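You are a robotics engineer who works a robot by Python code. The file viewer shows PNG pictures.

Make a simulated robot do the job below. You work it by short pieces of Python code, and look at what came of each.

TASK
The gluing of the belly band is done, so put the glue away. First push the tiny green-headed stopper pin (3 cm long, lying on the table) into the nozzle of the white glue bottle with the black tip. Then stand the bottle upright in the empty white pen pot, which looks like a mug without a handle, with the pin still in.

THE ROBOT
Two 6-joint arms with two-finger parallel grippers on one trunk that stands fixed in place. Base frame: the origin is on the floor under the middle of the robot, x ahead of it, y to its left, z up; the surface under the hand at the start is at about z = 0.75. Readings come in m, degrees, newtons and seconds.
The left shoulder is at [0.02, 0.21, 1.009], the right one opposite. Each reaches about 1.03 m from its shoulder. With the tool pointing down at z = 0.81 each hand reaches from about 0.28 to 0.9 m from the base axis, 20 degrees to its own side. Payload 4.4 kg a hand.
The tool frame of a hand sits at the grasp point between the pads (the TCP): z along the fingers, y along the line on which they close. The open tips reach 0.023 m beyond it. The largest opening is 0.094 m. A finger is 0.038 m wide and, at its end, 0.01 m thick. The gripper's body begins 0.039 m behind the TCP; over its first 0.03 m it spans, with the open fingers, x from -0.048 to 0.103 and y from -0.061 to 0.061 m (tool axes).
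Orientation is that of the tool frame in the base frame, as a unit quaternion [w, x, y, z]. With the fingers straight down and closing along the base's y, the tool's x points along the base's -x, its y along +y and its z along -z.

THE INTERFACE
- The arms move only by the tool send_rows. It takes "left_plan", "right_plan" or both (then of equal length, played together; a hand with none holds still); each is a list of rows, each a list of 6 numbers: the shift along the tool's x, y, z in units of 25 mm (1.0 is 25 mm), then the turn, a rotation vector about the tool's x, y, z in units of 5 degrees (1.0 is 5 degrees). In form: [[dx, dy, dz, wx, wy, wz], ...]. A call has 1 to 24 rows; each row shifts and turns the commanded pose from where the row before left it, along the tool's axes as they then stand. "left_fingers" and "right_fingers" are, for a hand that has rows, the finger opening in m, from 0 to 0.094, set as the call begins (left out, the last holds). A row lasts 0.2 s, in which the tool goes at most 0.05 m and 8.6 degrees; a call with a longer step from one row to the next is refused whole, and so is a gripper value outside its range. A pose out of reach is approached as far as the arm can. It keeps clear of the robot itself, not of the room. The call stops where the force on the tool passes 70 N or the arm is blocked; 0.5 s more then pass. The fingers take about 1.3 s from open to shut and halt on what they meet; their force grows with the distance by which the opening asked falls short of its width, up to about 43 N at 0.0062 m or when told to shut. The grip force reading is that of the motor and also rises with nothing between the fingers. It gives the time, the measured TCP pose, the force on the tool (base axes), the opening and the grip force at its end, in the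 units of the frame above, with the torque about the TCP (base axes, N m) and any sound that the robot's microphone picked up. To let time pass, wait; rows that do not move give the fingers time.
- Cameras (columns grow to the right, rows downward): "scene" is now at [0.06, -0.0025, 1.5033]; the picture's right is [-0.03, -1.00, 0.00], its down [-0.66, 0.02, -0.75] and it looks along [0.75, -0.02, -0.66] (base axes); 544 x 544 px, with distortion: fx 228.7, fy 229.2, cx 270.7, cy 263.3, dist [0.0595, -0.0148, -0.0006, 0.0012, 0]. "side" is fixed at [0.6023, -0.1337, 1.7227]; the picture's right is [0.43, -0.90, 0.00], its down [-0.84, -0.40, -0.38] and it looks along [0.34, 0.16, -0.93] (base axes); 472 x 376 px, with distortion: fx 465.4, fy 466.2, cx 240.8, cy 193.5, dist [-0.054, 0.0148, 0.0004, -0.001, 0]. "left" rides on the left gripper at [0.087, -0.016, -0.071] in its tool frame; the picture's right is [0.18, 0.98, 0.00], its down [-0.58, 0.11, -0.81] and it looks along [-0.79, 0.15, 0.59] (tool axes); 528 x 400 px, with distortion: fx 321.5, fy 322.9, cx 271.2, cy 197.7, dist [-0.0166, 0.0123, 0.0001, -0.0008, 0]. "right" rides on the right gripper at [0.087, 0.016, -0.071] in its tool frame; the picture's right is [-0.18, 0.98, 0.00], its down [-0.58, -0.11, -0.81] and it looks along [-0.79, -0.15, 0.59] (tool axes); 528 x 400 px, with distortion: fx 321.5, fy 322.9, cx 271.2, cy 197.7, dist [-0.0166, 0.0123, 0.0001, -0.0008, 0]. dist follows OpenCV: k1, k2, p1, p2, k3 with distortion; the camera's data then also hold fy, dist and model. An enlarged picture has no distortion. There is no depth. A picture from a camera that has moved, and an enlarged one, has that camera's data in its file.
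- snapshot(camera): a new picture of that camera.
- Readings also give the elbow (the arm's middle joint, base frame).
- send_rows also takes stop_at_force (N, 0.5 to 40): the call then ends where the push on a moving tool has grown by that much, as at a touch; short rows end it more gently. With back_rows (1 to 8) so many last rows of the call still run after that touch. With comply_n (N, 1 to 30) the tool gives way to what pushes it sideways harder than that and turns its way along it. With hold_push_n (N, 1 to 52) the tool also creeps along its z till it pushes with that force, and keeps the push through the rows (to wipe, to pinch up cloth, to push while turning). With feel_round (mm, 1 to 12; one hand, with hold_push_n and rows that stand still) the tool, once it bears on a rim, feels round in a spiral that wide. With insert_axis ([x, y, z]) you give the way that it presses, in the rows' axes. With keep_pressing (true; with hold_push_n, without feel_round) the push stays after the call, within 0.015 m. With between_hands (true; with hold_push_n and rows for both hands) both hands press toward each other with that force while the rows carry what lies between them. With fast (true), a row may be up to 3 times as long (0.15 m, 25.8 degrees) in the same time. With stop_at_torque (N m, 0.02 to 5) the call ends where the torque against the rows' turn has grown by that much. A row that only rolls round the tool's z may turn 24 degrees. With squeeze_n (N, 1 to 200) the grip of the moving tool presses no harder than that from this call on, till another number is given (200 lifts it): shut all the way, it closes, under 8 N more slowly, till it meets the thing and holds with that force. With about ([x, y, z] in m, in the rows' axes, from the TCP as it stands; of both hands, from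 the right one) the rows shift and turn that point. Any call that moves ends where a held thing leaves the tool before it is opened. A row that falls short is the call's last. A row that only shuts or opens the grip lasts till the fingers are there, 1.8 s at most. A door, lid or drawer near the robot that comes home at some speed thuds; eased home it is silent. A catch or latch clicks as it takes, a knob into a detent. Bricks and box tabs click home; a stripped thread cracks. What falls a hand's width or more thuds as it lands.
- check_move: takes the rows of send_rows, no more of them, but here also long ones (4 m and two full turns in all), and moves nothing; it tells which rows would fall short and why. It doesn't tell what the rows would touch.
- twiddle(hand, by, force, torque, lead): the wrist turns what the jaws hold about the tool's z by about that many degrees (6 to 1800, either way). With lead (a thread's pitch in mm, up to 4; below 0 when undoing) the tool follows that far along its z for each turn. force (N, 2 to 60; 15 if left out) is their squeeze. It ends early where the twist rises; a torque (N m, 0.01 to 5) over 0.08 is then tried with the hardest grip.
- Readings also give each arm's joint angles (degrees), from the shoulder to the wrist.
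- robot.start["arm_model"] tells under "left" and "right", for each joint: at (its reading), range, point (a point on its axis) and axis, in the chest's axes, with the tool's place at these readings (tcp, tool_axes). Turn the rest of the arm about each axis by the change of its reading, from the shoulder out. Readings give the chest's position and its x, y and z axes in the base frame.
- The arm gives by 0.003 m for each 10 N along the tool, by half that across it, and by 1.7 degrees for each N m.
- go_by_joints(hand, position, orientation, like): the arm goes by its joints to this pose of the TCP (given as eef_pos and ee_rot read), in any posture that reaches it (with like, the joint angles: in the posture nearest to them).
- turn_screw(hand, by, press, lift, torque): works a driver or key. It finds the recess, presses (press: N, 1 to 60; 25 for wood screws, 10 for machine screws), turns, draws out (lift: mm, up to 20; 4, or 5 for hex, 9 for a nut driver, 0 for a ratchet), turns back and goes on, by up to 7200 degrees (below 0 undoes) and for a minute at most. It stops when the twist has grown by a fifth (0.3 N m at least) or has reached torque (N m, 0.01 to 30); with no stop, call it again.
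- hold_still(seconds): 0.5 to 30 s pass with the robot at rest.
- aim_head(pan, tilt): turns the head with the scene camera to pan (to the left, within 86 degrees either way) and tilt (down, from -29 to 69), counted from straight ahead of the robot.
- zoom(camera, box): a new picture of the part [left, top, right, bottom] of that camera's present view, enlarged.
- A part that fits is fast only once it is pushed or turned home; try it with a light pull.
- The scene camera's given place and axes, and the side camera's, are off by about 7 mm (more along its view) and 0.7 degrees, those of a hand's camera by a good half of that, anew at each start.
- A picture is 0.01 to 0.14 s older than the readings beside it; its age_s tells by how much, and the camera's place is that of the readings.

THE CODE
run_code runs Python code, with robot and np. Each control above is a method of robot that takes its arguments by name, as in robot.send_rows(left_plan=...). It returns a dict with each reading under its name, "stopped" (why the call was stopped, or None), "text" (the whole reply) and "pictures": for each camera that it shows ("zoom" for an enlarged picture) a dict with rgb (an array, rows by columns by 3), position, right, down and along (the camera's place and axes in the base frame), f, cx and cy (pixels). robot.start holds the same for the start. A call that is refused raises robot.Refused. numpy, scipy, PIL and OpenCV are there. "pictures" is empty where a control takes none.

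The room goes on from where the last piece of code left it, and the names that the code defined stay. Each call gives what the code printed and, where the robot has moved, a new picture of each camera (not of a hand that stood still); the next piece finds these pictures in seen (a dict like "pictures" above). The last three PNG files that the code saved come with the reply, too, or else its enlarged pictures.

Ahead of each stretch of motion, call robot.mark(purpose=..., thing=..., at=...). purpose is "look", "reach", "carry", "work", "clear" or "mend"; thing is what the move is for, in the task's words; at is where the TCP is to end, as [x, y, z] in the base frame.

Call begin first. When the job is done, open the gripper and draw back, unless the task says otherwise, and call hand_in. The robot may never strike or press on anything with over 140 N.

Request:
begin()

```text
The code runs in /workdir/runs/start0.
time_s: 0.0
left_eef_pos: [0.6534, 0.3329, 1.1111]
left_ee_rot: [-0.001, 0.0, 1.0, 0.0]
left_force: [-0.2, 1.1, 0.5]
left_moment: [0.01, 0.0, -0.02]
left_opening: 0.0943
left_grasp_force: 0.1
left_joint angles: [-4.1, 28.9, 0.0, 84.1, -21.4, 69.8, 12.0]
left_elbow: [0.2838, 0.3268, 1.3827]
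right_eef_pos: [0.6372, -0.2161, 1.119]
right_ee_rot: [0.0, 0.0, 1.0, -0.001]
right_force: [0.8, -0.1, -0.9]
right_moment: [0.01, -0.02, 0.01]
right_opening: 0.0942
right_grasp_force: 0.1
right_joint angles: [-14.7, 29.1, 0.0, 89.0, -20.9, 68.6, 23.5]
right_elbow: [0.2731, -0.2793, 1.3971]
chest position: [0.0003, 0.0006, 1.0086]
chest axes: [[1.0, 0.0, 0.0], [0.0, 1.0, 0.0], [0.0, 0.0, 1.0]]
head pan, tilt: [-1.6, 41.6]
at 0 s; pictures: scene, right, left, side
```

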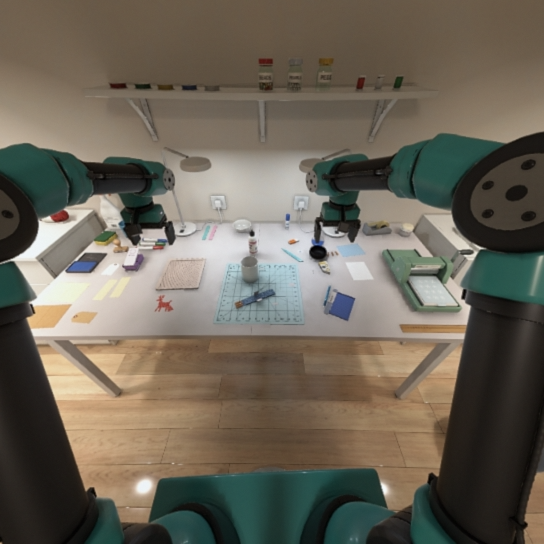

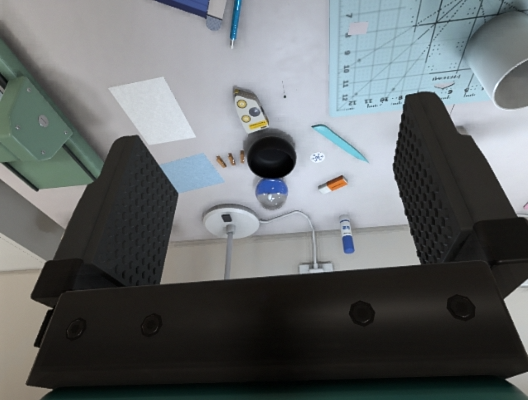

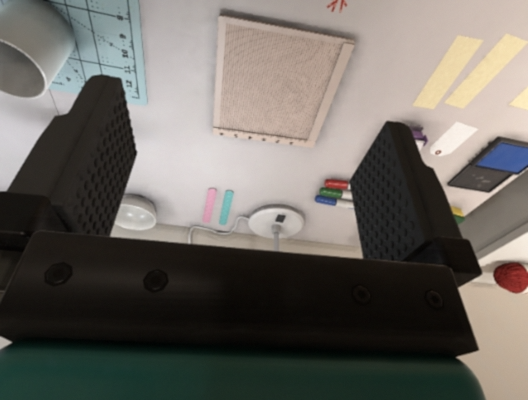

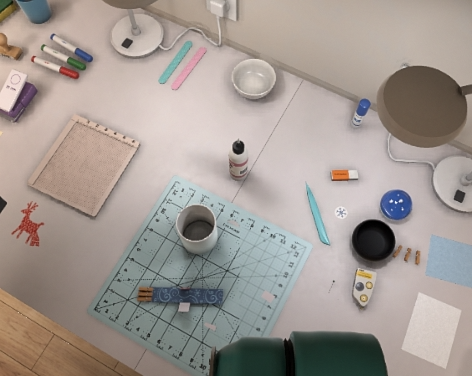

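```python
import numpy as np, cv2
from PIL import Image
print(robot.start.keys())
for k,v in robot.start['pictures'].items():
    print(k,{a:b for a,b in v.items() if a!='rgb'})
print(robot.start['arm_model'])
z1=robot.zoom(camera='side',box=[200,125,280,195])
z2=robot.zoom(camera='side',box=[300,255,370,315])
z3=robot.zoom(camera='right',box=[250,60,320,120])
for z in (z1,z2,z3):
    print({a:b for a,b in z['pictures']['zoom'].items() if a!='rgb'}, z['pictures']['zoom']['rgb'].shape)
```

```text
dict_keys(['stopped', 'text', 'time_s', 'left_eef_pos', 'left_ee_rot', 'left_force', 'left_moment', 'left_opening', 'left_grasp_force', 'left_joint angles', 'left_elbow', 'right_eef_pos', 'right_ee_rot', 'right_force', 'right_moment', 'right_opening', 'right_grasp_force', 'right_joint angles', 'right_elbow', 'chest position', 'chest axes', 'head pan, tilt', 'pictures', 'arm_model'])
scene {'position': array([ 0.06  , -0.0025,  1.5033]), 'right': array([-0.0275, -0.9996,  0.    ]), 'down': array([-0.6636,  0.0183, -0.7479]), 'along': array([ 0.7476, -0.0206, -0.6638]), 'f': 228.7, 'cx': 270.7, 'cy': 263.3, 'fy': 229.2, 'dist': array([ 0.0595, -0.0148, -0.0006,  0.0012,  0.    ]), 'model': 'radial', 'age_s': 0.106}
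right {'position': array([ 0.5504, -0.1991,  1.1917]), 'right': array([ 1.831e-01,  9.831e-01, -9.000e-04]), 'down': array([ 0.582 , -0.1078,  0.806 ]), 'along': array([ 0.7923, -0.1482, -0.592 ]), 'f': 321.5, 'cx': 271.2, 'cy': 197.7, 'fy': 322.9, 'dist': array([-0.0166,  0.0123,  0.0001, -0.0008,  0.    ]), 'model': 'radial', 'age_s': 0.127}
left {'position': array([0.5647, 0.3172, 1.1823]), 'right': array([-1.844e-01,  9.828e-01, -7.000e-04]), 'down': array([0.5807, 0.1096, 0.8067]), 'along': array([ 0.7929,  0.1483, -0.591 ]), 'f': 321.5, 'cx': 271.2, 'cy': 197.7, 'fy': 322.9, 'dist': array([-0.0166,  0.0123,  0.0001, -0.0008,  0.    ]), 'model': 'radial', 'age_s': 0.131}
side {'position': array([ 0.6023, -0.1337,  1.7227]), 'right': array([ 0.4307, -0.9025,  0.    ]), 'down': array([-0.8357, -0.3989, -0.3774]), 'along': array([ 0.3406,  0.1626, -0.926 ]), 'f': 465.4, 'cx': 240.8, 'cy': 193.5, 'fy': 466.2, 'dist': array([-0.054 ,  0.0148,  0.0004, -0.001 ,  0.    ]), 'model': 'radial', 'age_s': 0.128}
{'left': {'at': [-4.09, 28.92, 0.0, 84.09, -21.36, 69.83, 12.02], 'range': [[-129.0, 129.0], [-84.0, 118.0], [0.0, 0.0], [2.0, 147.0], [-164.0, 164.0], [-115.0, 115.0], [-172.0, 172.0]], 'point': [[0.02, 0.1484, -0.1677], [0.02, 0.2096, 0.0], [0.0877, 0.2472, 0.117], [0.2814, 0.3256, 0.3722], [0.4062, 0.3142, 0.3672], [0.6522, 0.334, 0.2804], [0.6521, 0.334, 0.2104]], 'axis': [[0.0, 0.3429, 0.9394], [0.0714, 0.937, -0.342], [0.0, 0.0, 0.0], [0.0714, 0.937, -0.342], [-0.9181, 0.1958, 0.3447], [0.2085, 0.978, -0.0001], [0.0, 0.0001, 1.0]], 'slides': [False, False, False, False, False, False, False], 'tcp': [0.6521, 0.334, 0.1034], 'tool_axes': [[-1.0, 0.0002, 0.0], [0.0002, 1.0, -0.0001], [0.0, -0.0001, -1.0]]}, 'right': {'at': [-14.68, 29.1, 0.0, 88.99, -20.87, 68.56, 23.52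], 'range': [[-129.0, 129.0], [-84.0, 118.0], [0.0, 0.0], [2.0, 147.0], [-164.0, 164.0], [-115.0, 115.0], [-172.0, 172.0]], 'point': [[0.02, -0.1484, -0.1677], [0.02, -0.2096, 0.0], [0.086, -0.2354, 0.1211], [0.2746, -0.2802, 0.388], [0.3945, -0.244, 0.3803], [0.6376, -0.2152, 0.2882], [0.6376, -0.2152, 0.2182]], 'axis': [[0.0, 0.3429, -0.9394], [-0.2535, 0.9087, 0.3317], [0.0, 0.0, 0.0], [-0.2535, 0.9087, 0.3317], [0.8535, 0.3715, -0.3655], [-0.3991, 0.9169, 0.0001], [-0.0001, 0.0, -1.0]], 'slides': [False, False, False, False, False, False, False], 'tcp': [0.6376, -0.2152, 0.1112], 'tool_axes': [[-1.0, 0.0, 0.0001], [0.0, 1.0, 0.0], [-0.0001, 0.0, -1.0]]}}
{'position': array([ 0.6023, -0.1337,  1.7227]), 'right': array([ 0.4307, -0.9025,  0.    ]), 'down': array([-0.8357, -0.3989, -0.3774]), 'along': array([ 0.3406,  0.1626, -0.926 ]), 'f': 2502.2, 'cx': 240.2, 'cy': 368.1, 'age_s': 0.128} (376, 472, 3)
{'position': array([ 0.6023, -0.1337,  1.7227]), 'right': array([ 0.4307, -0.9025,  0.    ]), 'down': array([-0.8357, -0.3989, -0.3774]), 'along': array([ 0.3406,  0.1626, -0.926 ]), 'f': 2886.3, 'cx': -352.3, 'cy': -381.6, 'age_s': 0.128} (376, 472, 3)
{'position': array([ 0.5504, -0.1991,  1.1917]), 'right': array([ 1.831e-01,  9.831e-01, -9.000e-04]), 'down': array([ 0.582 , -0.1078,  0.806 ]), 'along': array([ 0.7923, -0.1482, -0.592 ]), 'f': 2134.5, 'cx': 171.5, 'cy': 913.0, 'age_s': 0.127} (399, 528, 3)
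at 0 s; pictures: 002_zoom.png, 003_zoom.png, 004_zoom.png
```

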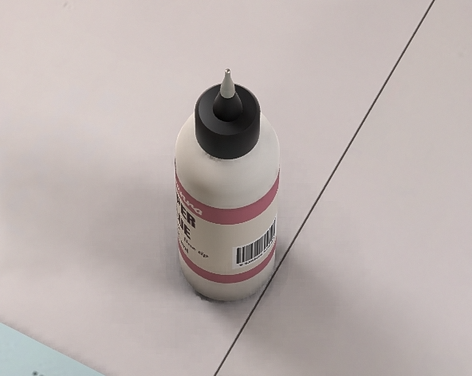

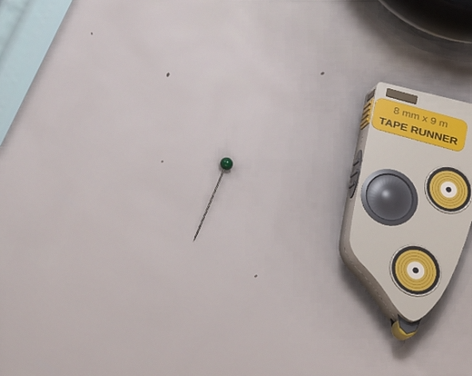

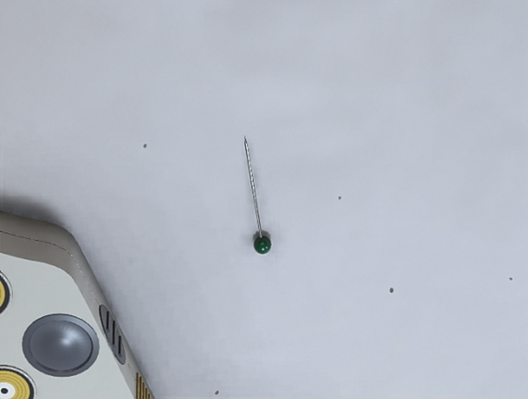

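```python
from scipy.spatial.transform import Rotation as Rot
def ray(P,u,v):
    fx=P['f']; fy=P.get('fy',fx)
    if 'dist' in P:
        K=np.array([[fx,0,P['cx']],[0,fy,P['cy']],[0,0,1]])
        xy=cv2.undistortPoints(np.array([[[u,v]]],float),K,np.array(P['dist']))[0,0]
    else:
        xy=np.array([(u-P['cx'])/fx,(v-P['cy'])/fy])
    d=xy[0]*np.array(P['right'])+xy[1]*np.array(P['down'])+np.array(P['along'])
    return np.array(P['position']),d/np.linalg.norm(d)
def onz(P,u,v,z):
    o,d=ray(P,u,v); return o+d*(z-o[2])/d[2]
def proj(P,X):
    X=np.array(X)-P['position']; x=X@P['right']/(X@P['along']); y=X@P['down']/(X@P['along'])
    if 'dist' in P:
        k1,k2,p1,p2,k3=P['dist']; r=x*x+y*y; s=1+k1*r+k2*r*r
        x,y=x*s+2*p1*x*y+p2*(r+2*x*x), y*s+p1*(r+2*y*y)+2*p2*x*y
    return np.array([P['cx']+P['f']*x,P['cy']+P.get('fy',P['f'])*y])
def tri(rays):
    A=np.zeros((3,3));b=np.zeros(3)
    for o,d in rays:
        M=np.eye(3)-np.outer(d,d);A+=M;b+=M@o
    X=np.linalg.solve(A,b)
    return X,[np.linalg.norm(np.cross(X-o,d)) for o,d in rays]
def Z(cam,box):
    return robot.zoom(camera=cam,box=[float(b) for b in box])['pictures']['zoom']
np.set_printoptions(precision=4,suppress=True)
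Z1,Z2,Z3=[z['pictures']['zoom'] for z in (z1,z2,z3)]
print(tri([ray(Z2,226.5,163.5),ray(Z3,262,244.5)]))
print(tri([ray(Z2,194,240),ray(Z3,245,136)]))
for z in (0.75,0.752):
  print(onz(Z2,226.5,163.5,z),onz(Z2,194,240,z),onz(Z3,262,244.5,z),onz(Z3,245,136,z))
Z4=Z('scene',[225,222,285,290])
Z5=Z('side',[160,190,240,265])
Z6=Z('scene',[280,240,340,300])
```

```text
(array([ 0.8604, -0.2296,  0.7672]), [np.float64(0.0060674684573016596), np.float64(0.006067468457301729)])
(array([ 0.8329, -0.2293,  0.7647]), [np.float64(0.006026297384187032), np.float64(0.006026297384187042)])
[ 0.8648 -0.2251  0.75  ] [ 0.8361 -0.2246  0.75  ] [ 0.8735 -0.2372  0.75  ] [ 0.8431 -0.2366  0.75  ]
[ 0.8643 -0.2249  0.752 ] [ 0.8356 -0.2244  0.752 ] [ 0.8721 -0.237   0.752 ] [ 0.8418 -0.2364  0.752 ]
at 0 s; pictures: 005_zoom.png, 006_zoom.png, 007_zoom.png
```

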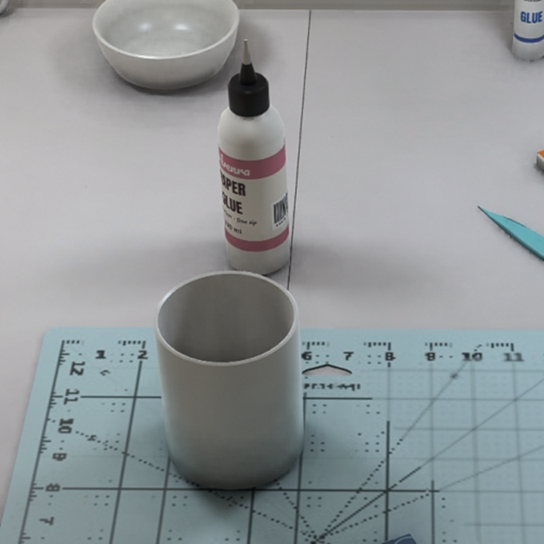

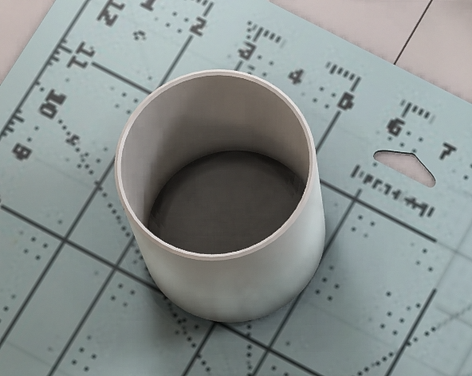

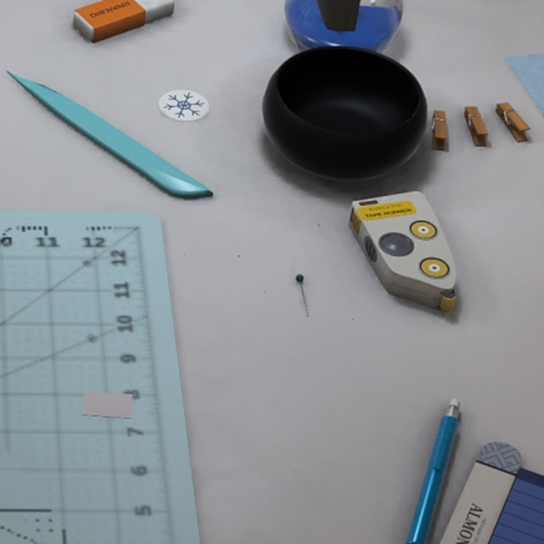

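```python
print('pin scene',onz(Z6,299.5,279,0.752),onz(Z6,307.5,317,0.75))
print(tri([ray(Z2,226.5,163.5),ray(Z3,262,244.5),ray(Z6,299.5,279)]))
print(tri([ray(Z2,226.5,163.5),ray(Z6,299.5,279)]))
print(tri([ray(Z3,262,244.5),ray(Z6,299.5,279)]))
print('nozzle',tri([ray(Z1,227.5,70),ray(Z4,245.5,40)]))
print('cap top',tri([ray(Z1,227.5,110),ray(Z4,248,80)]))
print('pot rim',tri([ray(Z5,215.5,164),ray(Z4,227,317)]))
print(Z('right',[460,0,528,115])['cx'])
Z7=Z('left',[0,0,140,110])
Z8=Z('scene',[242,227,264,262])
```

```text
pin scene [ 0.8471 -0.2253  0.752 ] [ 0.8207 -0.2253  0.75  ]
(array([ 0.872 , -0.2318,  0.7366]), [np.float64(0.00633586076321915), np.float64(0.010996010157888876), np.float64(0.006022017656755075)])
(array([ 0.8693, -0.2291,  0.7314]), [np.float64(0.002328992787153868), np.float64(0.0023289927871538566)])
(array([ 0.9212, -0.2444,  0.6829]), [np.float64(0.0019320367875650096), np.float64(0.001932036787565028)])
nozzle (array([1.0129, 0.0657, 0.8956]), [np.float64(0.002140845504092332), np.float64(0.0021408455040923275)])
cap top (array([1.0111, 0.0653, 0.8677]), [np.float64(0.001789915915025215), np.float64(0.00178991591502519)])
pot rim (array([0.8336, 0.0744, 0.8296]), [np.float64(0.0031527197537240433), np.float64(0.0031527197537239773)])
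-414.9
at 0 s; pictures: 008_zoom.png, 009_zoom.png, 010_zoom.png
```

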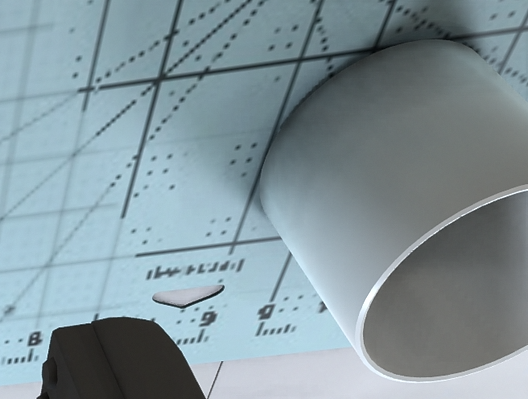

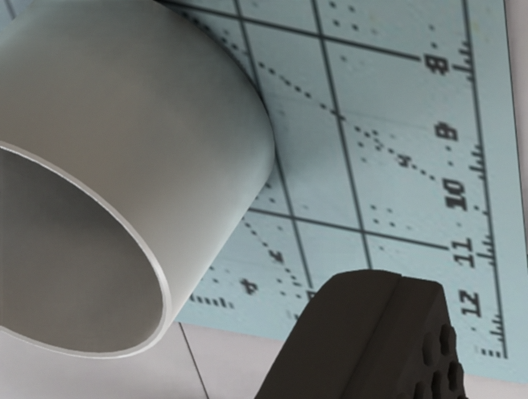

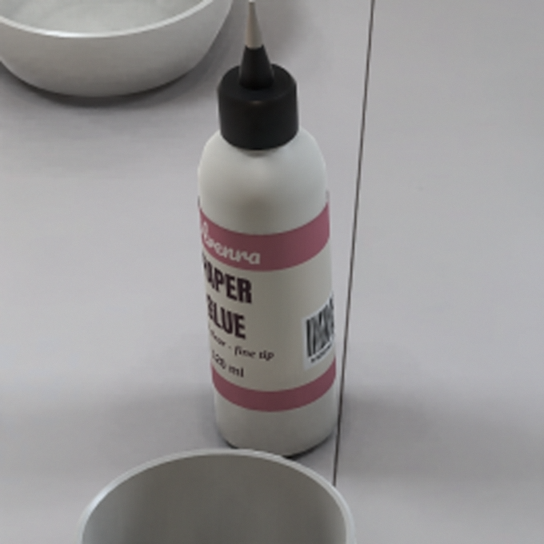

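```python
S0=robot.start
FR1=Z('right',[80,110,200,230])
FR2=Z('right',[370,75,490,195])
FL1=Z('left',[50,60,170,180])
FL2=Z('left',[330,105,450,225])
def save(name,*ims,scale=1):
    ims=[i['rgb'] if isinstance(i,dict) else i for i in ims]
    h=max(i.shape[0] for i in ims)
    im=np.hstack([np.pad(i,((0,h-i.shape[0]),(0,0),(0,0))) for i in ims]).astype(np.uint8)
    if scale!=1: im=cv2.resize(im,None,fx=scale,fy=scale,interpolation=cv2.INTER_CUBIC)
    Image.fromarray(im).save(name)
def gam(P,g=0.55):
    a=P['rgb'] if isinstance(P,dict) else P
    return (255*(a/255.)**g).astype(np.uint8)
save('fr.png',gam(FR1),gam(FR2))
save('fl.png',gam(FL1),gam(FL2))
for P in (FR1,FR2,FL1,FL2): print(P['rgb'].shape,P['f'],P['cx'],P['cy'])
```

```text
(399, 528, 3) 1070.2 701.8 291.8
(399, 528, 3) 1066.5 -265.9 408.0
(399, 528, 3) 1068.0 800.9 457.6
(399, 528, 3) 1068.0 -132.7 308.3
at 0 s; pictures: fr.png, fl.png
```

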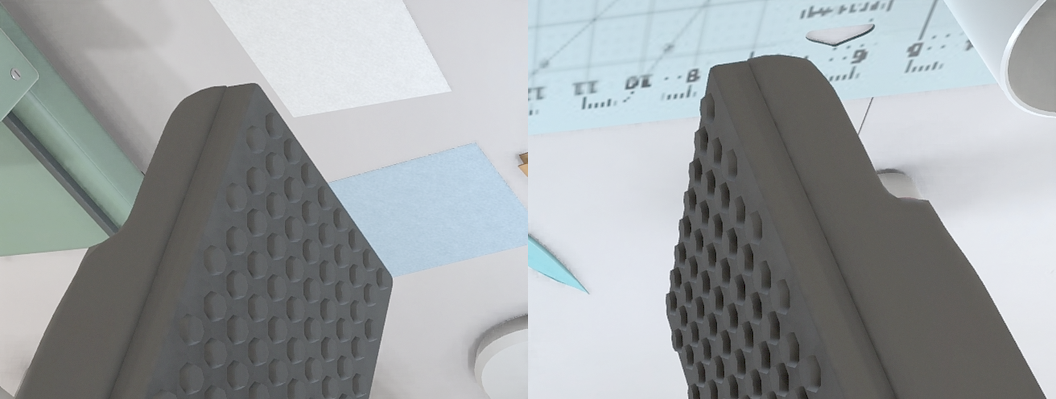

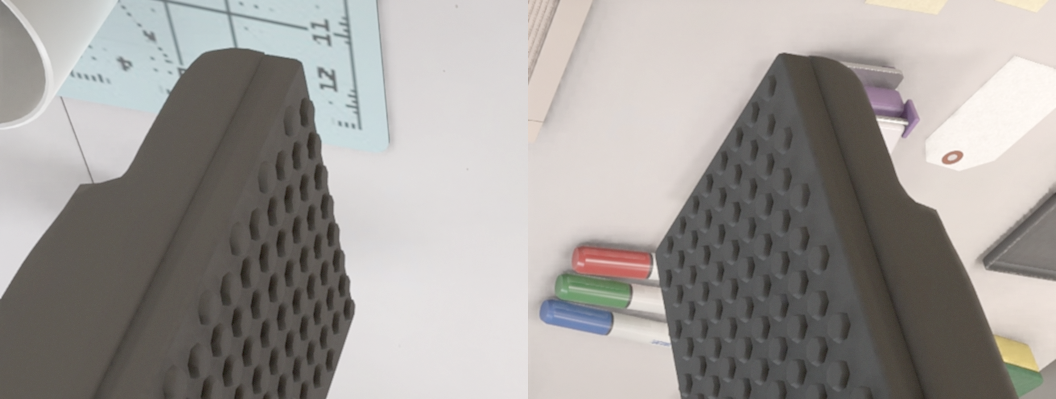

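```python
def quat2R(q): return Rot.from_quat([q[1],q[2],q[3],q[0]]).as_matrix()
def pose(r,h): return np.array(r[h+'_eef_pos']),quat2R(r[h+'_ee_rot'])
def toolray(P,u,v,r,h):
    p,R=pose(r,h); o,d=ray(P,u,v); return R.T@(o-p),R.T@d
def ony(od,y): o,d=od; return o+d*(y-o[1])/d[1]
for nm,P,pts,h,y in [('R-',FR1,[(257,83),(392,279),(145,399),(373,399)],'right',-0.0471),('R+',FR2,[(182,67),(139,316),(318,399),(159,399)],'right',0.0471),
   ('L-',FL1,[(301,60),(354,312),(135,399),(328,399)],'left',-0.0471),('L+',FL2,[(252,54),(128,252),(358,399),(152,399)],'left',0.0471)]:
    print(nm,[ony(toolray(P,u,v,S0,h),y) for u,v in pts])
print(S0['right_eef_pos'],S0['right_ee_rot'],S0['right_opening'])
AM=S0['arm_model']; CH=np.array(S0['chest position'])
def fk(h,q,full=False):
    m=AM[h]; R=np.eye(3); t=np.zeros(3); pts=[]
    for i in range(7):
        a=np.array(m['axis'][i]); p=np.array(m['point'][i])
        pts.append(R@p+t+CH)
        if np.linalg.norm(a)<0.5: continue
        Ri=Rot.from_rotvec(a/np.linalg.norm(a)*np.radians(q[i]-m['at'][i])).as_matrix()
        t=t+R@(p-Ri@p); R=R@Ri
    P=R@np.array(m['tcp'])+t+CH; Rt=R@np.array(m['tool_axes']).T
    return (P,Rt,pts) if full else (P,Rt)
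from scipy.optimize import least_squares
def ik(h,p,R,q0=None):
    m=AM[h]; idx=[0,1,3,4,5,6]
    q0=np.array(m['at'] if q0 is None else q0,float)
    lo=np.array([m['range'][i][0] for i in idx]); hi=np.array([m['range'][i][1] for i in idx])
    def f(x):
        q=np.zeros(7); q[idx]=x; P,Rt=fk(h,q)
        return np.r_[(P-p)*1000,Rot.from_matrix(Rt@R.T).as_rotvec()*200]
    s=least_squares(f,np.clip(q0[idx],lo+.01,hi-.01),bounds=(lo,hi))
    q=np.zeros(7); q[idx]=s.x
    return q,np.linalg.norm(s.fun)
def Rtool(yaw,pitch,roll=0):
    # pitch: degrees below horizontal of tool z; roll 0: camera under/behind, 180: camera on top/front
    R0=np.array([[0,0,1],[0,1,0],[-1,0,0]],float)
    return Rot.from_euler('z',yaw,degrees=True).as_matrix()@Rot.from_euler('y',pitch,degrees=True).as_matrix()@R0@Rot.from_euler('z',roll,degrees=True).as_matrix()
print(Rtool(0,90))
for pit in (90,85,80):
    print(pit,ik('right',np.array([0.862,-0.23,0.773]),Rtool(0,pit)))
```

```text
R- [array([ 0.0147, -0.0471,  0.017 ]), array([-0.022 , -0.0471,  0.0168]), array([ 0.0146, -0.0471, -0.0238]), array([-0.0236, -0.0471, -0.0016])]
R+ [array([0.0181, 0.0471, 0.0127]), array([-0.0174,  0.0471,  0.0122]), array([ 0.0183,  0.0471, -0.0266]), array([-0.0192,  0.0471,  0.001 ])]
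L- [array([ 0.0296, -0.0471,  0.0082]), array([-0.0007, -0.0471,  0.008 ]), array([ 0.0303, -0.0471, -0.0288]), array([-0.0016, -0.0471, -0.0031])]
L+ [array([0.0111, 0.0471, 0.0321]), array([-0.0292,  0.0471,  0.0328]), array([ 0.0106,  0.0471, -0.0173]), array([-0.03  ,  0.0471,  0.007 ])]
[0.6372, -0.2161, 1.119] [0.0, 0.0, 1.0, -0.001] 0.0942
[[-1.  0.  0.]
 [ 0.  1.  0.]
 [-0.  0. -1.]]
90 (array([ -1.7752,  83.0512,   0.    ,  26.8789, -21.1269,  71.93  ,
         8.7259]), np.float64(4.675507683809853e-13))
85 (array([ -1.7151,  77.1604,   0.    ,  40.7861, -23.5105,  59.5723,
        12.4231]), np.float64(2.677065614327285e-13))
80 (array([ -1.5831,  73.6099,   0.    ,  49.7603, -26.641 ,  49.7598,
        15.9866]), np.float64(3.685958236796468e-13))
at 0 s; pictures: none, as the robot has not moved
```

```python
C={}
C['R1']=Z('right',[115,120,155,150]); C['R2']=Z('right',[158,180,198,210])
C['R3']=Z('right',[390,80,430,110]); C['R4']=Z('right',[375,155,415,185])
C['L1']=Z('left',[100,65,140,95]); C['L2']=Z('left',[115,140,155,170])
C['L3']=Z('left',[370,108,410,138]); C['L4']=Z('left',[332,165,372,195])
def grid(name,ims,n=2):
    ims=[i['rgb'] if isinstance(i,dict) else i for i in ims]
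    h=max(i.shape[0] for i in ims); w=max(i.shape[1] for i in ims)
    ims=[np.pad(i,((0,h-i.shape[0]),(0,w-i.shape[1]),(0,0))) for i in ims]
    while len(ims)%n: ims.append(np.zeros_like(ims[0]))
    Image.fromarray(np.vstack([np.hstack(ims[i:i+n]) for i in range(0,len(ims),n)]).astype(np.uint8)).save(name)
    return w,h
print(grid('a.png',[gam(C[k]) for k in ('R1','R2','R3','R4')]))
print(grid('b.png',[gam(C[k]) for k in ('L1','L2','L3','L4')]))
print({k:(v['f'],v['cx'],v['cy']) for k,v in C.items()})
```

```text
(528, 399)
(528, 399)
{'R1': (4214.1, 2053.1, 1019.8), 'R2': (4240.3, 1494.1, 235.1), 'R3': (4188.2, -1553.8, 1537.9), 'R4': (4205.4, -1361.4, 561.9), 'L1': (4214.1, 2252.4, 1741.6), 'L2': (4222.8, 2056.3, 759.7), 'L3': (4205.4, -1296.2, 1176.2), 'L4': (4222.8, -799.7, 431.3)}
at 0 s; pictures: a.png, b.png
```

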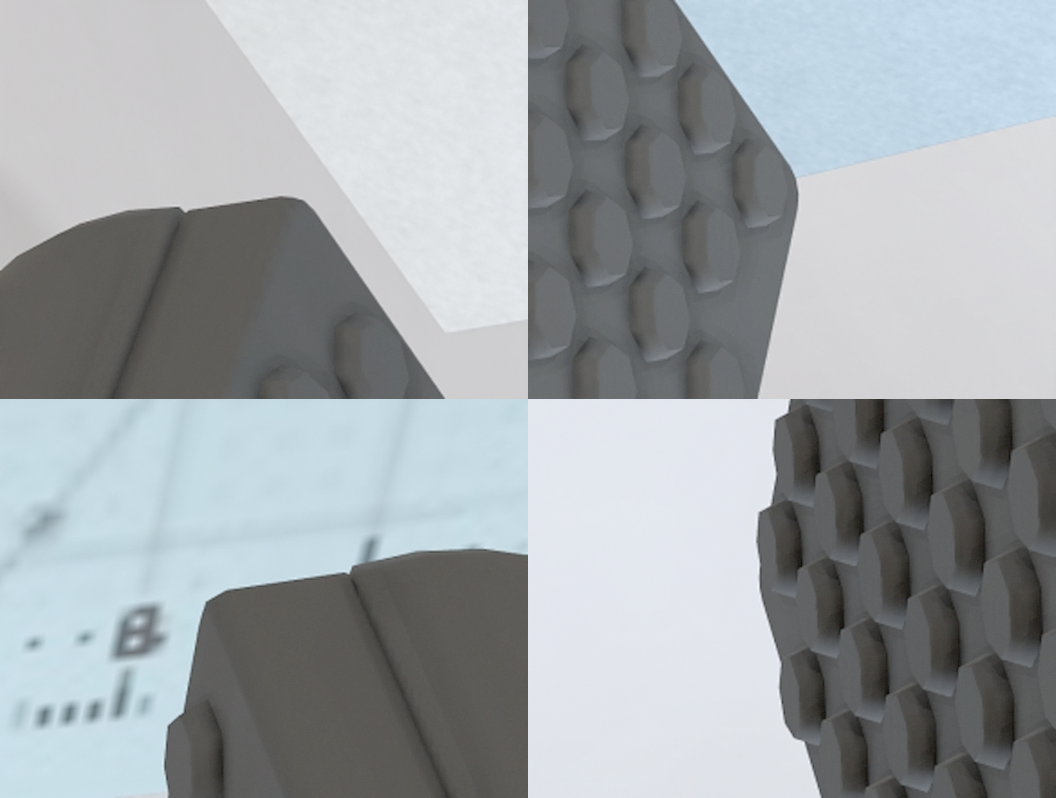

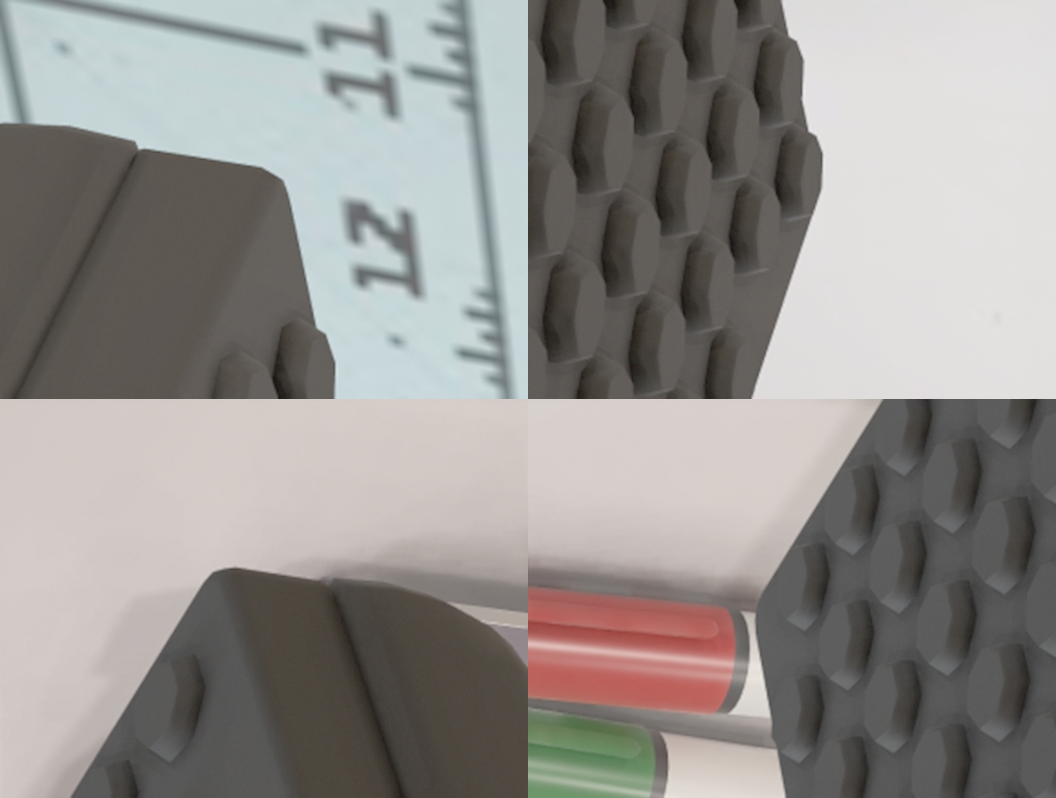

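```python
P0=S0['pictures']
def zoom_at(cam,X,half,Pfull):
    uv=proj(Pfull,X); H,W=Pfull['rgb'].shape[:2]
    hx=half; hy=half*H/W
    u=np.clip(uv[0],hx,W-hx); v=np.clip(uv[1],hy,H-hy)
    return Z(cam,[u-hx,v-hy,u+hx,v+hy])
def projN(P,X):
    X=X-P['position']; d=X@P['along']
    return np.stack([P['cx']+P['f']*(X@P['right'])/d,P['cy']+P['f']*(X@P['down'])/d],-1)
def rect(P,c,half=0.05,n=200,z=0.75):
    s=(np.arange(n)-(n-1)/2)*(2*half/n)
    X=np.stack(np.broadcast_arrays(c[0]-s[:,None],c[1]-s[None,:],z),-1)
    uv=projN(P,X).astype(np.float32)
    return cv2.remap(P['rgb'],uv[...,0],uv[...,1],cv2.INTER_LINEAR)
side=P0['side']
feats={'snow':((341,213),['side','scene','right']),'label':((269,296),['side','scene','right']),'white':((440,305),['side','scene','right']),
 'matR':((303,250),['side','scene','right']),'matL':((177,186),['side','scene','left']),'files':((172,80),['side','scene','left']),
 'blue':((435,270),['side','scene','right']),'deer':((32,240),['side','scene','left']),'pin':((331,288),['side','scene','right']),'board':((95,210),['side','scene','left'])}
FZ={};ims=[]
for k,(uv,cams) in feats.items():
    X=onz(side,*uv,0.75); FZ[k]={'X':X}
    for c in cams:
        d=(X-P0[c]['position'])@P0[c]['along']
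        P=zoom_at(c,X,max(0.085*P0[c]['f']/d,20),P0[c]); FZ[k][c]=P
        ims.append(rect(P,X))
grid('a.png',ims,6)
```

```text
at 0 s; pictures: a.png
```

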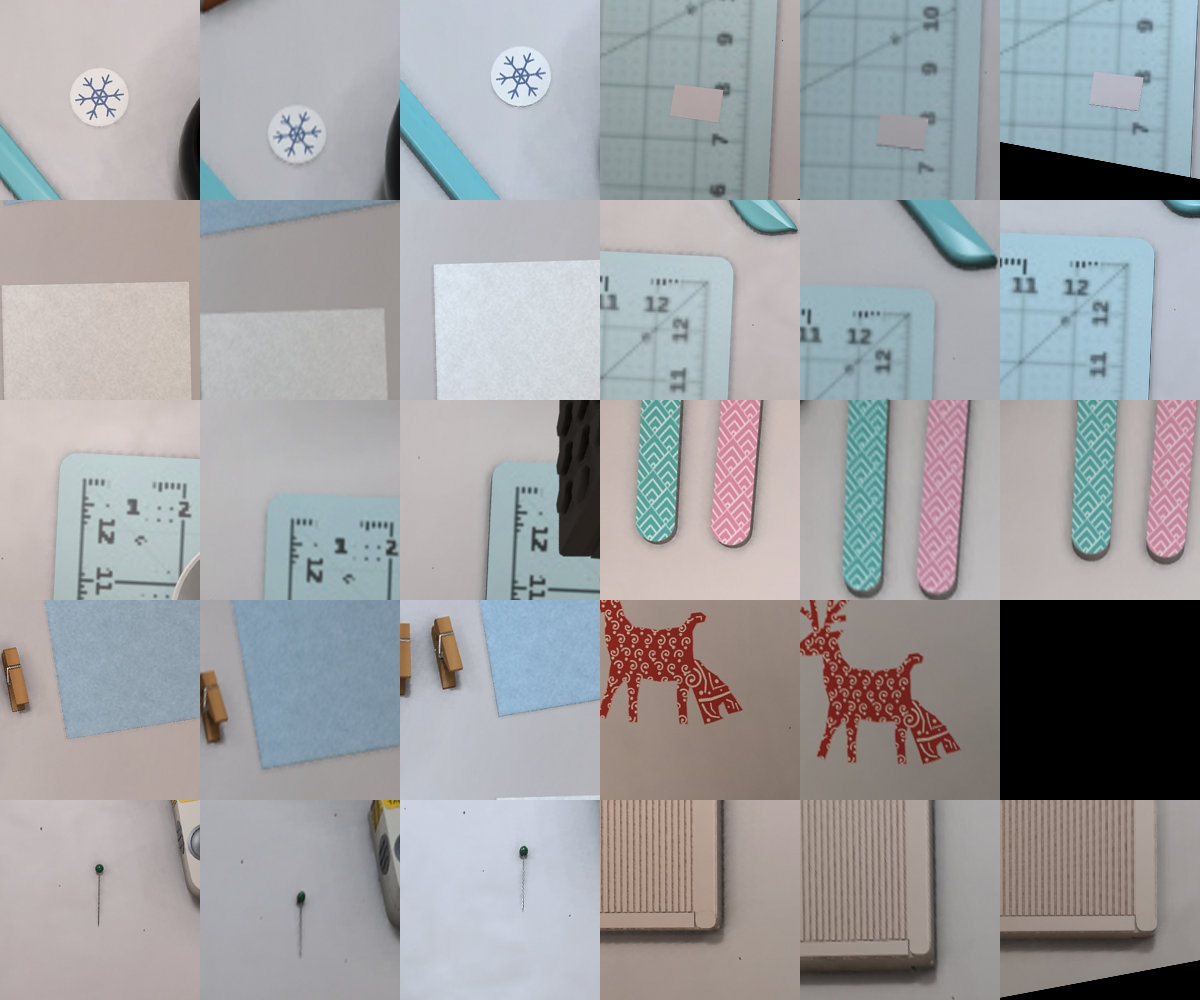

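```python
def camdir(P,u,v):
    fx=P['f']; fy=P.get('fy',fx)
    if 'dist' in P:
        K=np.array([[fx,0,P['cx']],[0,fy,P['cy']],[0,0,1]])
        return cv2.undistortPoints(np.array([[[u,v]]],float),K,np.array(P['dist']))[0,0]
    return np.array([(u-P['cx'])/fx,(v-P['cy'])/fy])
def camR(P):
    M=np.stack([P['right'],P['down'],P['along']],1); U,_,V=np.linalg.svd(M); return U@V
def tile(k,c,u,v,half=0.05,n=200):
    X=FZ[k]['X']; s=2*half/n
    W=np.array([X[0]-(v-(n-1)/2)*s,X[1]-(u-(n-1)/2)*s,0.75])
    P=FZ[k][c]; return (c,P,*projN(P,W))
OBS={} # name -> (height above table or None, [(cam,P,u,v)])
OBS['snow']=(0.0003,[tile('snow','side',99.5,97),tile('snow','scene',97,134),tile('snow','right',120.5,76)])
OBS['label']=(None,[tile('label','side',75,85),tile('label','scene',81,114),tile('label','right',94,72)])
OBS['w1']=(0.0003,[tile('white','side',2,85),tile('white','right',34,64)])
OBS['w2']=(0.0003,[tile('white','side',189,82),tile('white','scene',184,108)])
OBS['matR']=(0.002,[tile('matR','side',109,82),tile('matR','scene',109,114),tile('matR','right',128,64)])
OBS['matL']=(0.002,[tile('matL','side',84,79),tile('matL','scene',92,119),tile('matL','left',117,87)])
OBS['files']=(0.003,[tile('files','side',56,141),tile('files','scene',62,191),tile('files','left',91,154)])
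OBS['blue']=(0.0003,[tile('blue','side',67,138),tile('blue','scene',62,168),tile('blue','right',99,116)])
OBS['deer']=(0.0003,[tile('deer','side',142,110),tile('deer','scene',160,149)])
OBS['head']=(0.0022,[('side',Z2,226.5,163.5),('right',Z3,262,244.5),('scene',Z6,299.5,279)])
OBS['tip']=(0.0002,[('side',Z2,194,240),('right',Z3,245,136),('scene',Z6,307.5,317)])
OBS['speck']=(0.0002,[('side',Z2,168,74.5),('right',Z3,391.5,290.5)])
OBS['board']=(None,[tile('board','side',94,111),tile('board','scene',109,139),tile('board','left',135,114)])
OBS['noz']=(None,[('side',Z1,227.5,70),('scene',Z4,245.5,40)])
FOBS=[('right',S0,C['R1'],299,197,1,-1),('right',S0,C['R2'],269,186,-1,-1),('right',S0,C['R3'],207,201,1,1),('right',S0,C['R4'],238,180,-1,1),
      ('left',S0,C['L1'],280,174,1,-1),('left',S0,C['L2'],287,197,-1,-1),('left',S0,C['L3'],219,170,1,1),('left',S0,C['L4'],229,204,-1,1)]
CAMS=['scene','side','left','right']
CAL={c:np.zeros(6) for c in CAMS}
def corr(c,P,d=None):
    d=CAL[c] if d is None else d
    R=camR(P); return P['position']+R@d[:3], R@Rot.from_rotvec(d[3:]).as_matrix()
def cray(c,P,u,v):
    o,R=corr(c,P); xy=camdir(P,u,v); d=R@np.r_[xy,1]; return o,d/np.linalg.norm(d)
def conz(c,P,u,v,z):
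    o,d=cray(c,P,u,v); return o+d*(z-o[2])/d[2]
def cproj(c,P,X):
    o,R=corr(c,P); Q=dict(P); Q.update(position=o,right=R[:,0],down=R[:,1],along=R[:,2]); return proj(Q,X)
def bundle(verbose=True):
    names=list(OBS)
    X0=[tri([ray(P,u,v) for c,P,u,v in OBS[n][1]])[0] for n in names]
    pre={n:[(c,P['position'],camR(P),camdir(P,u,v)) for c,P,u,v in OBS[n][1]] for n in names}
    fpre=[(c,pose(r,c),r[c+'_opening'],P['position'],camR(P),camdir(P,u,v),sx,sy) for c,r,P,u,v,sx,sy in FOBS]
    x0=np.r_[np.zeros(24),0.75,0.018,0.0225,0.0008,np.ravel(X0)]
    def f(x,rep=False):
        D={c:x[6*i:6*i+6] for i,c in enumerate(CAMS)}; dR={c:Rot.from_rotvec(D[c][3:]).as_matrix() for c in CAMS}
        zt,hw,zf,yo=x[24:28]; res=[]
        for c in CAMS:
            k=1 if c in('scene','side') else 0.6
            res+=list(D[c][:3]/(0.006*k))+list(D[c][3:]/np.radians(0.6*k))
        res+=[(zt-0.75)/0.005,(hw-0.018)/0.001,(zf-0.0225)/0.0004,(yo-0.0008)/0.0004]
        for i,n in enumerate(names):
            X=x[28+3*i:31+3*i]
            if OBS[n][0] is not None: res.append((X[2]-zt-OBS[n][0])/0.0005)
            for c,o,R,xy in pre[n]:
                Y=(R@dR[c]).T@(X-o-R@D[c][:3]); e=(Y[:2]/Y[2]-xy)*Y[2]
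                res+=list(e/(0.0005 if Y[2]>0.25 else 0.0003))
                if rep: print(n,c,e*1000)
        for c,(p,Rt),op,o,R,xy,sx,sy in fpre:
            X=p+Rt@np.array([sx*hw,sy*(op/2+yo),zf])
            Y=(R@dR[c]).T@(X-o-R@D[c][:3]); e=(Y[:2]/Y[2]-xy)*Y[2]; res+=list(e/0.0003)
            if rep: print('finger',c,sx,sy,e*1000)
        return np.array(res)
    s=least_squares(f,x0,x_scale=0.001)
    if verbose: f(s.x,True)
    for i,c in enumerate(CAMS): CAL[c]=s.x[6*i:6*i+6]; print(c,CAL[c][:3]*1000,np.degrees(CAL[c][3:]))
    print('table,hw,zf,yo',s.x[24:28],'cost',s.cost)
    return {n:s.x[28+3*i:31+3*i] for i,n in enumerate(names)},s.x[24:28]
PT,GP=bundle()
for n in PT: print(n,PT[n])
```

```text
snow side [-0.0686  0.0342]
snow scene [-0.2265  0.0545]
snow right [-0.2616  0.1098]
label side [0.0341 0.0285]
label scene [-0.0247  0.0136]
label right [0.0217 0.0205]
w1 side [ 0.1519 -0.0419]
w1 right [ 0.1102 -0.1699]
w2 side [ 0.0981 -0.1166]
w2 scene [-0.0395  0.2253]
matR side [-0.4251 -0.1749]
matR scene [0.3235 0.0396]
matR right [-0.1289  0.0977]
matL side [ 0.0643 -0.0176]
matL scene [-0.0431 -0.0118]
matL left [ 0.0155 -0.0623]
files side [-0.2552  0.0192]
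files scene [0.2576 0.0358]
files left [0.0211 0.1947]
blue side [0.1225 0.0623]
blue scene [0.0751 0.1195]
blue right [0.2342 0.0494]
deer side [ 0.0475 -0.0697]
deer scene [-0.007   0.1069]
head side [0.0021 0.2519]
head right [ 0.0153 -0.257 ]
head scene [-0.0712 -0.6205]
tip side [-0.0683  0.0568]
tip right [0.0893 0.1769]
tip scene [0.1014 0.1047]
speck side [ 0.0284 -0.0497]
speck right [-0.005  -0.0666]
board side [ 0.069  -0.1342]
board scene [-0.111  -0.0308]
board left [-0.0775 -0.1555]
noz side [0.2177 0.1635]
noz scene [-0.2599 -0.0766]
finger right 1 -1 [-0.0049  0.0851]
finger right -1 -1 [-0.017   0.0725]
finger right 1 1 [ 0.0777 -0.1543]
finger right -1 1 [-0.0959 -0.0335]
finger left 1 -1 [-0.0575  0.1788]
finger left -1 -1 [ 0.0841 -0.2198]
finger left 1 1 [-0.0524 -0.1118]
finger left -1 1 [0.0779 0.1677]
scene [-3.6673 -5.735  -2.2122] [0.2972 0.5642 0.2499]
side [ 2.6371  1.6602 -5.8369] [-0.1694  0.2929 -0.3001]
left [ 5.3814  0.9405 -1.2705] [-0.228   0.1945 -0.0119]
right [-1.8806 -6.3957  0.74  ] [0.1098 0.1509 0.0812]
table,hw,zf,yo [0.7489 0.0185 0.0225 0.0007] cost 10.605632087623341
snow [ 1.0158 -0.1946  0.7492]
label [ 0.784  -0.1129  0.7513]
w1 [ 0.9217 -0.4087  0.7492]
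w2 [ 0.9237 -0.5031  0.7493]
matR [ 0.9074 -0.155   0.7508]
matL [0.9221 0.174  0.7509]
files [1.139  0.3383 0.7518]
blue [ 0.9623 -0.4098  0.7492]
deer [0.6557 0.3711 0.7492]
head [ 0.8641 -0.236   0.7508]
tip [ 0.8359 -0.2356  0.749 ]
speck [ 0.8848 -0.2067  0.7491]
board [0.7739 0.3033 0.7579]
noz [1.0025 0.0548 0.9156]
at 0 s; pictures: none, as the robot has not moved
```

```python
B1=Z('scene',[238,224,268,262]); B2=Z('side',[208,132,268,186])
def onaxis(c,P,u,v,xy):
    o,d=cray(c,P,u,v); t=((np.array(xy)-o[:2])@d[:2])/(d[:2]@d[:2]); X=o+t*d
    n=np.array([-d[1],d[0]])/np.linalg.norm(d[:2])
    return X[2],(X[:2]-xy)@n
def circ(c,P,im,cen,r,col=(255,0,0),n=60):
    for a in np.linspace(0,2*np.pi,n,endpoint=False):
        u,v=cproj(c,P,np.array(cen)+r*np.array([np.cos(a),np.sin(a),0]))
        cv2.circle(im,(int(round(u*8)),int(round(v*8))),5,col,-1,cv2.LINE_AA,3)
bx=PT['noz'][:2]
prof=[(0.749,0.0195),(0.85,0.020),(0.871,0.0115),(0.889,0.0115),(0.902,0.003),(0.9156,0.001)]
out=[]
for c,P in (('scene',B1),('side',B2)):
    im=P['rgb'].copy()
    for z,r in prof: circ(c,P,im,[*bx,z],r,n=24)
    out.append(im)
save('a.png',*out,scale=1.5)
# pot rim
pts5=[(215,70),(116,165),(205,259),(317,165),(148,93),(288,98),(143,232),(285,230)]
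pts4=[(227,271),(155,318),(227,364),(300,316)]
def f(x):
    r=[]
    for c,P,pts in (('side',Z5,pts5),('scene',Z4,pts4)):
        for u,v in pts: r.append(np.linalg.norm(conz(c,P,u,v,x[2])[:2]-x[:2])-x[3])
    return np.array(r)*1000
s=least_squares(f,[0.83,0.07,0.845,0.04]); print(s.x,s.fun); POT=s.x
out=[]
for c,P in (('scene',Z4),('side',Z5)):
    im=P['rgb'].copy(); circ(c,P,im,POT[:3],POT[3]); circ(c,P,im,[*POT[:2],0.751],POT[3],(0,255,0)); circ(c,P,im,[*POT[:2],0.756],POT[3]-0.003,(0,0,255)); out.append(im)
save('b.png',*out,scale=1.3)
```

```text
[0.8279 0.0641 0.849  0.0395] [-0.1743 -0.034  -0.1075  0.4157  1.2635 -0.4982  0.0343 -0.306  -0.5521
 -0.4217 -0.4005  0.7808]
at 0 s; pictures: a.png, b.png
```

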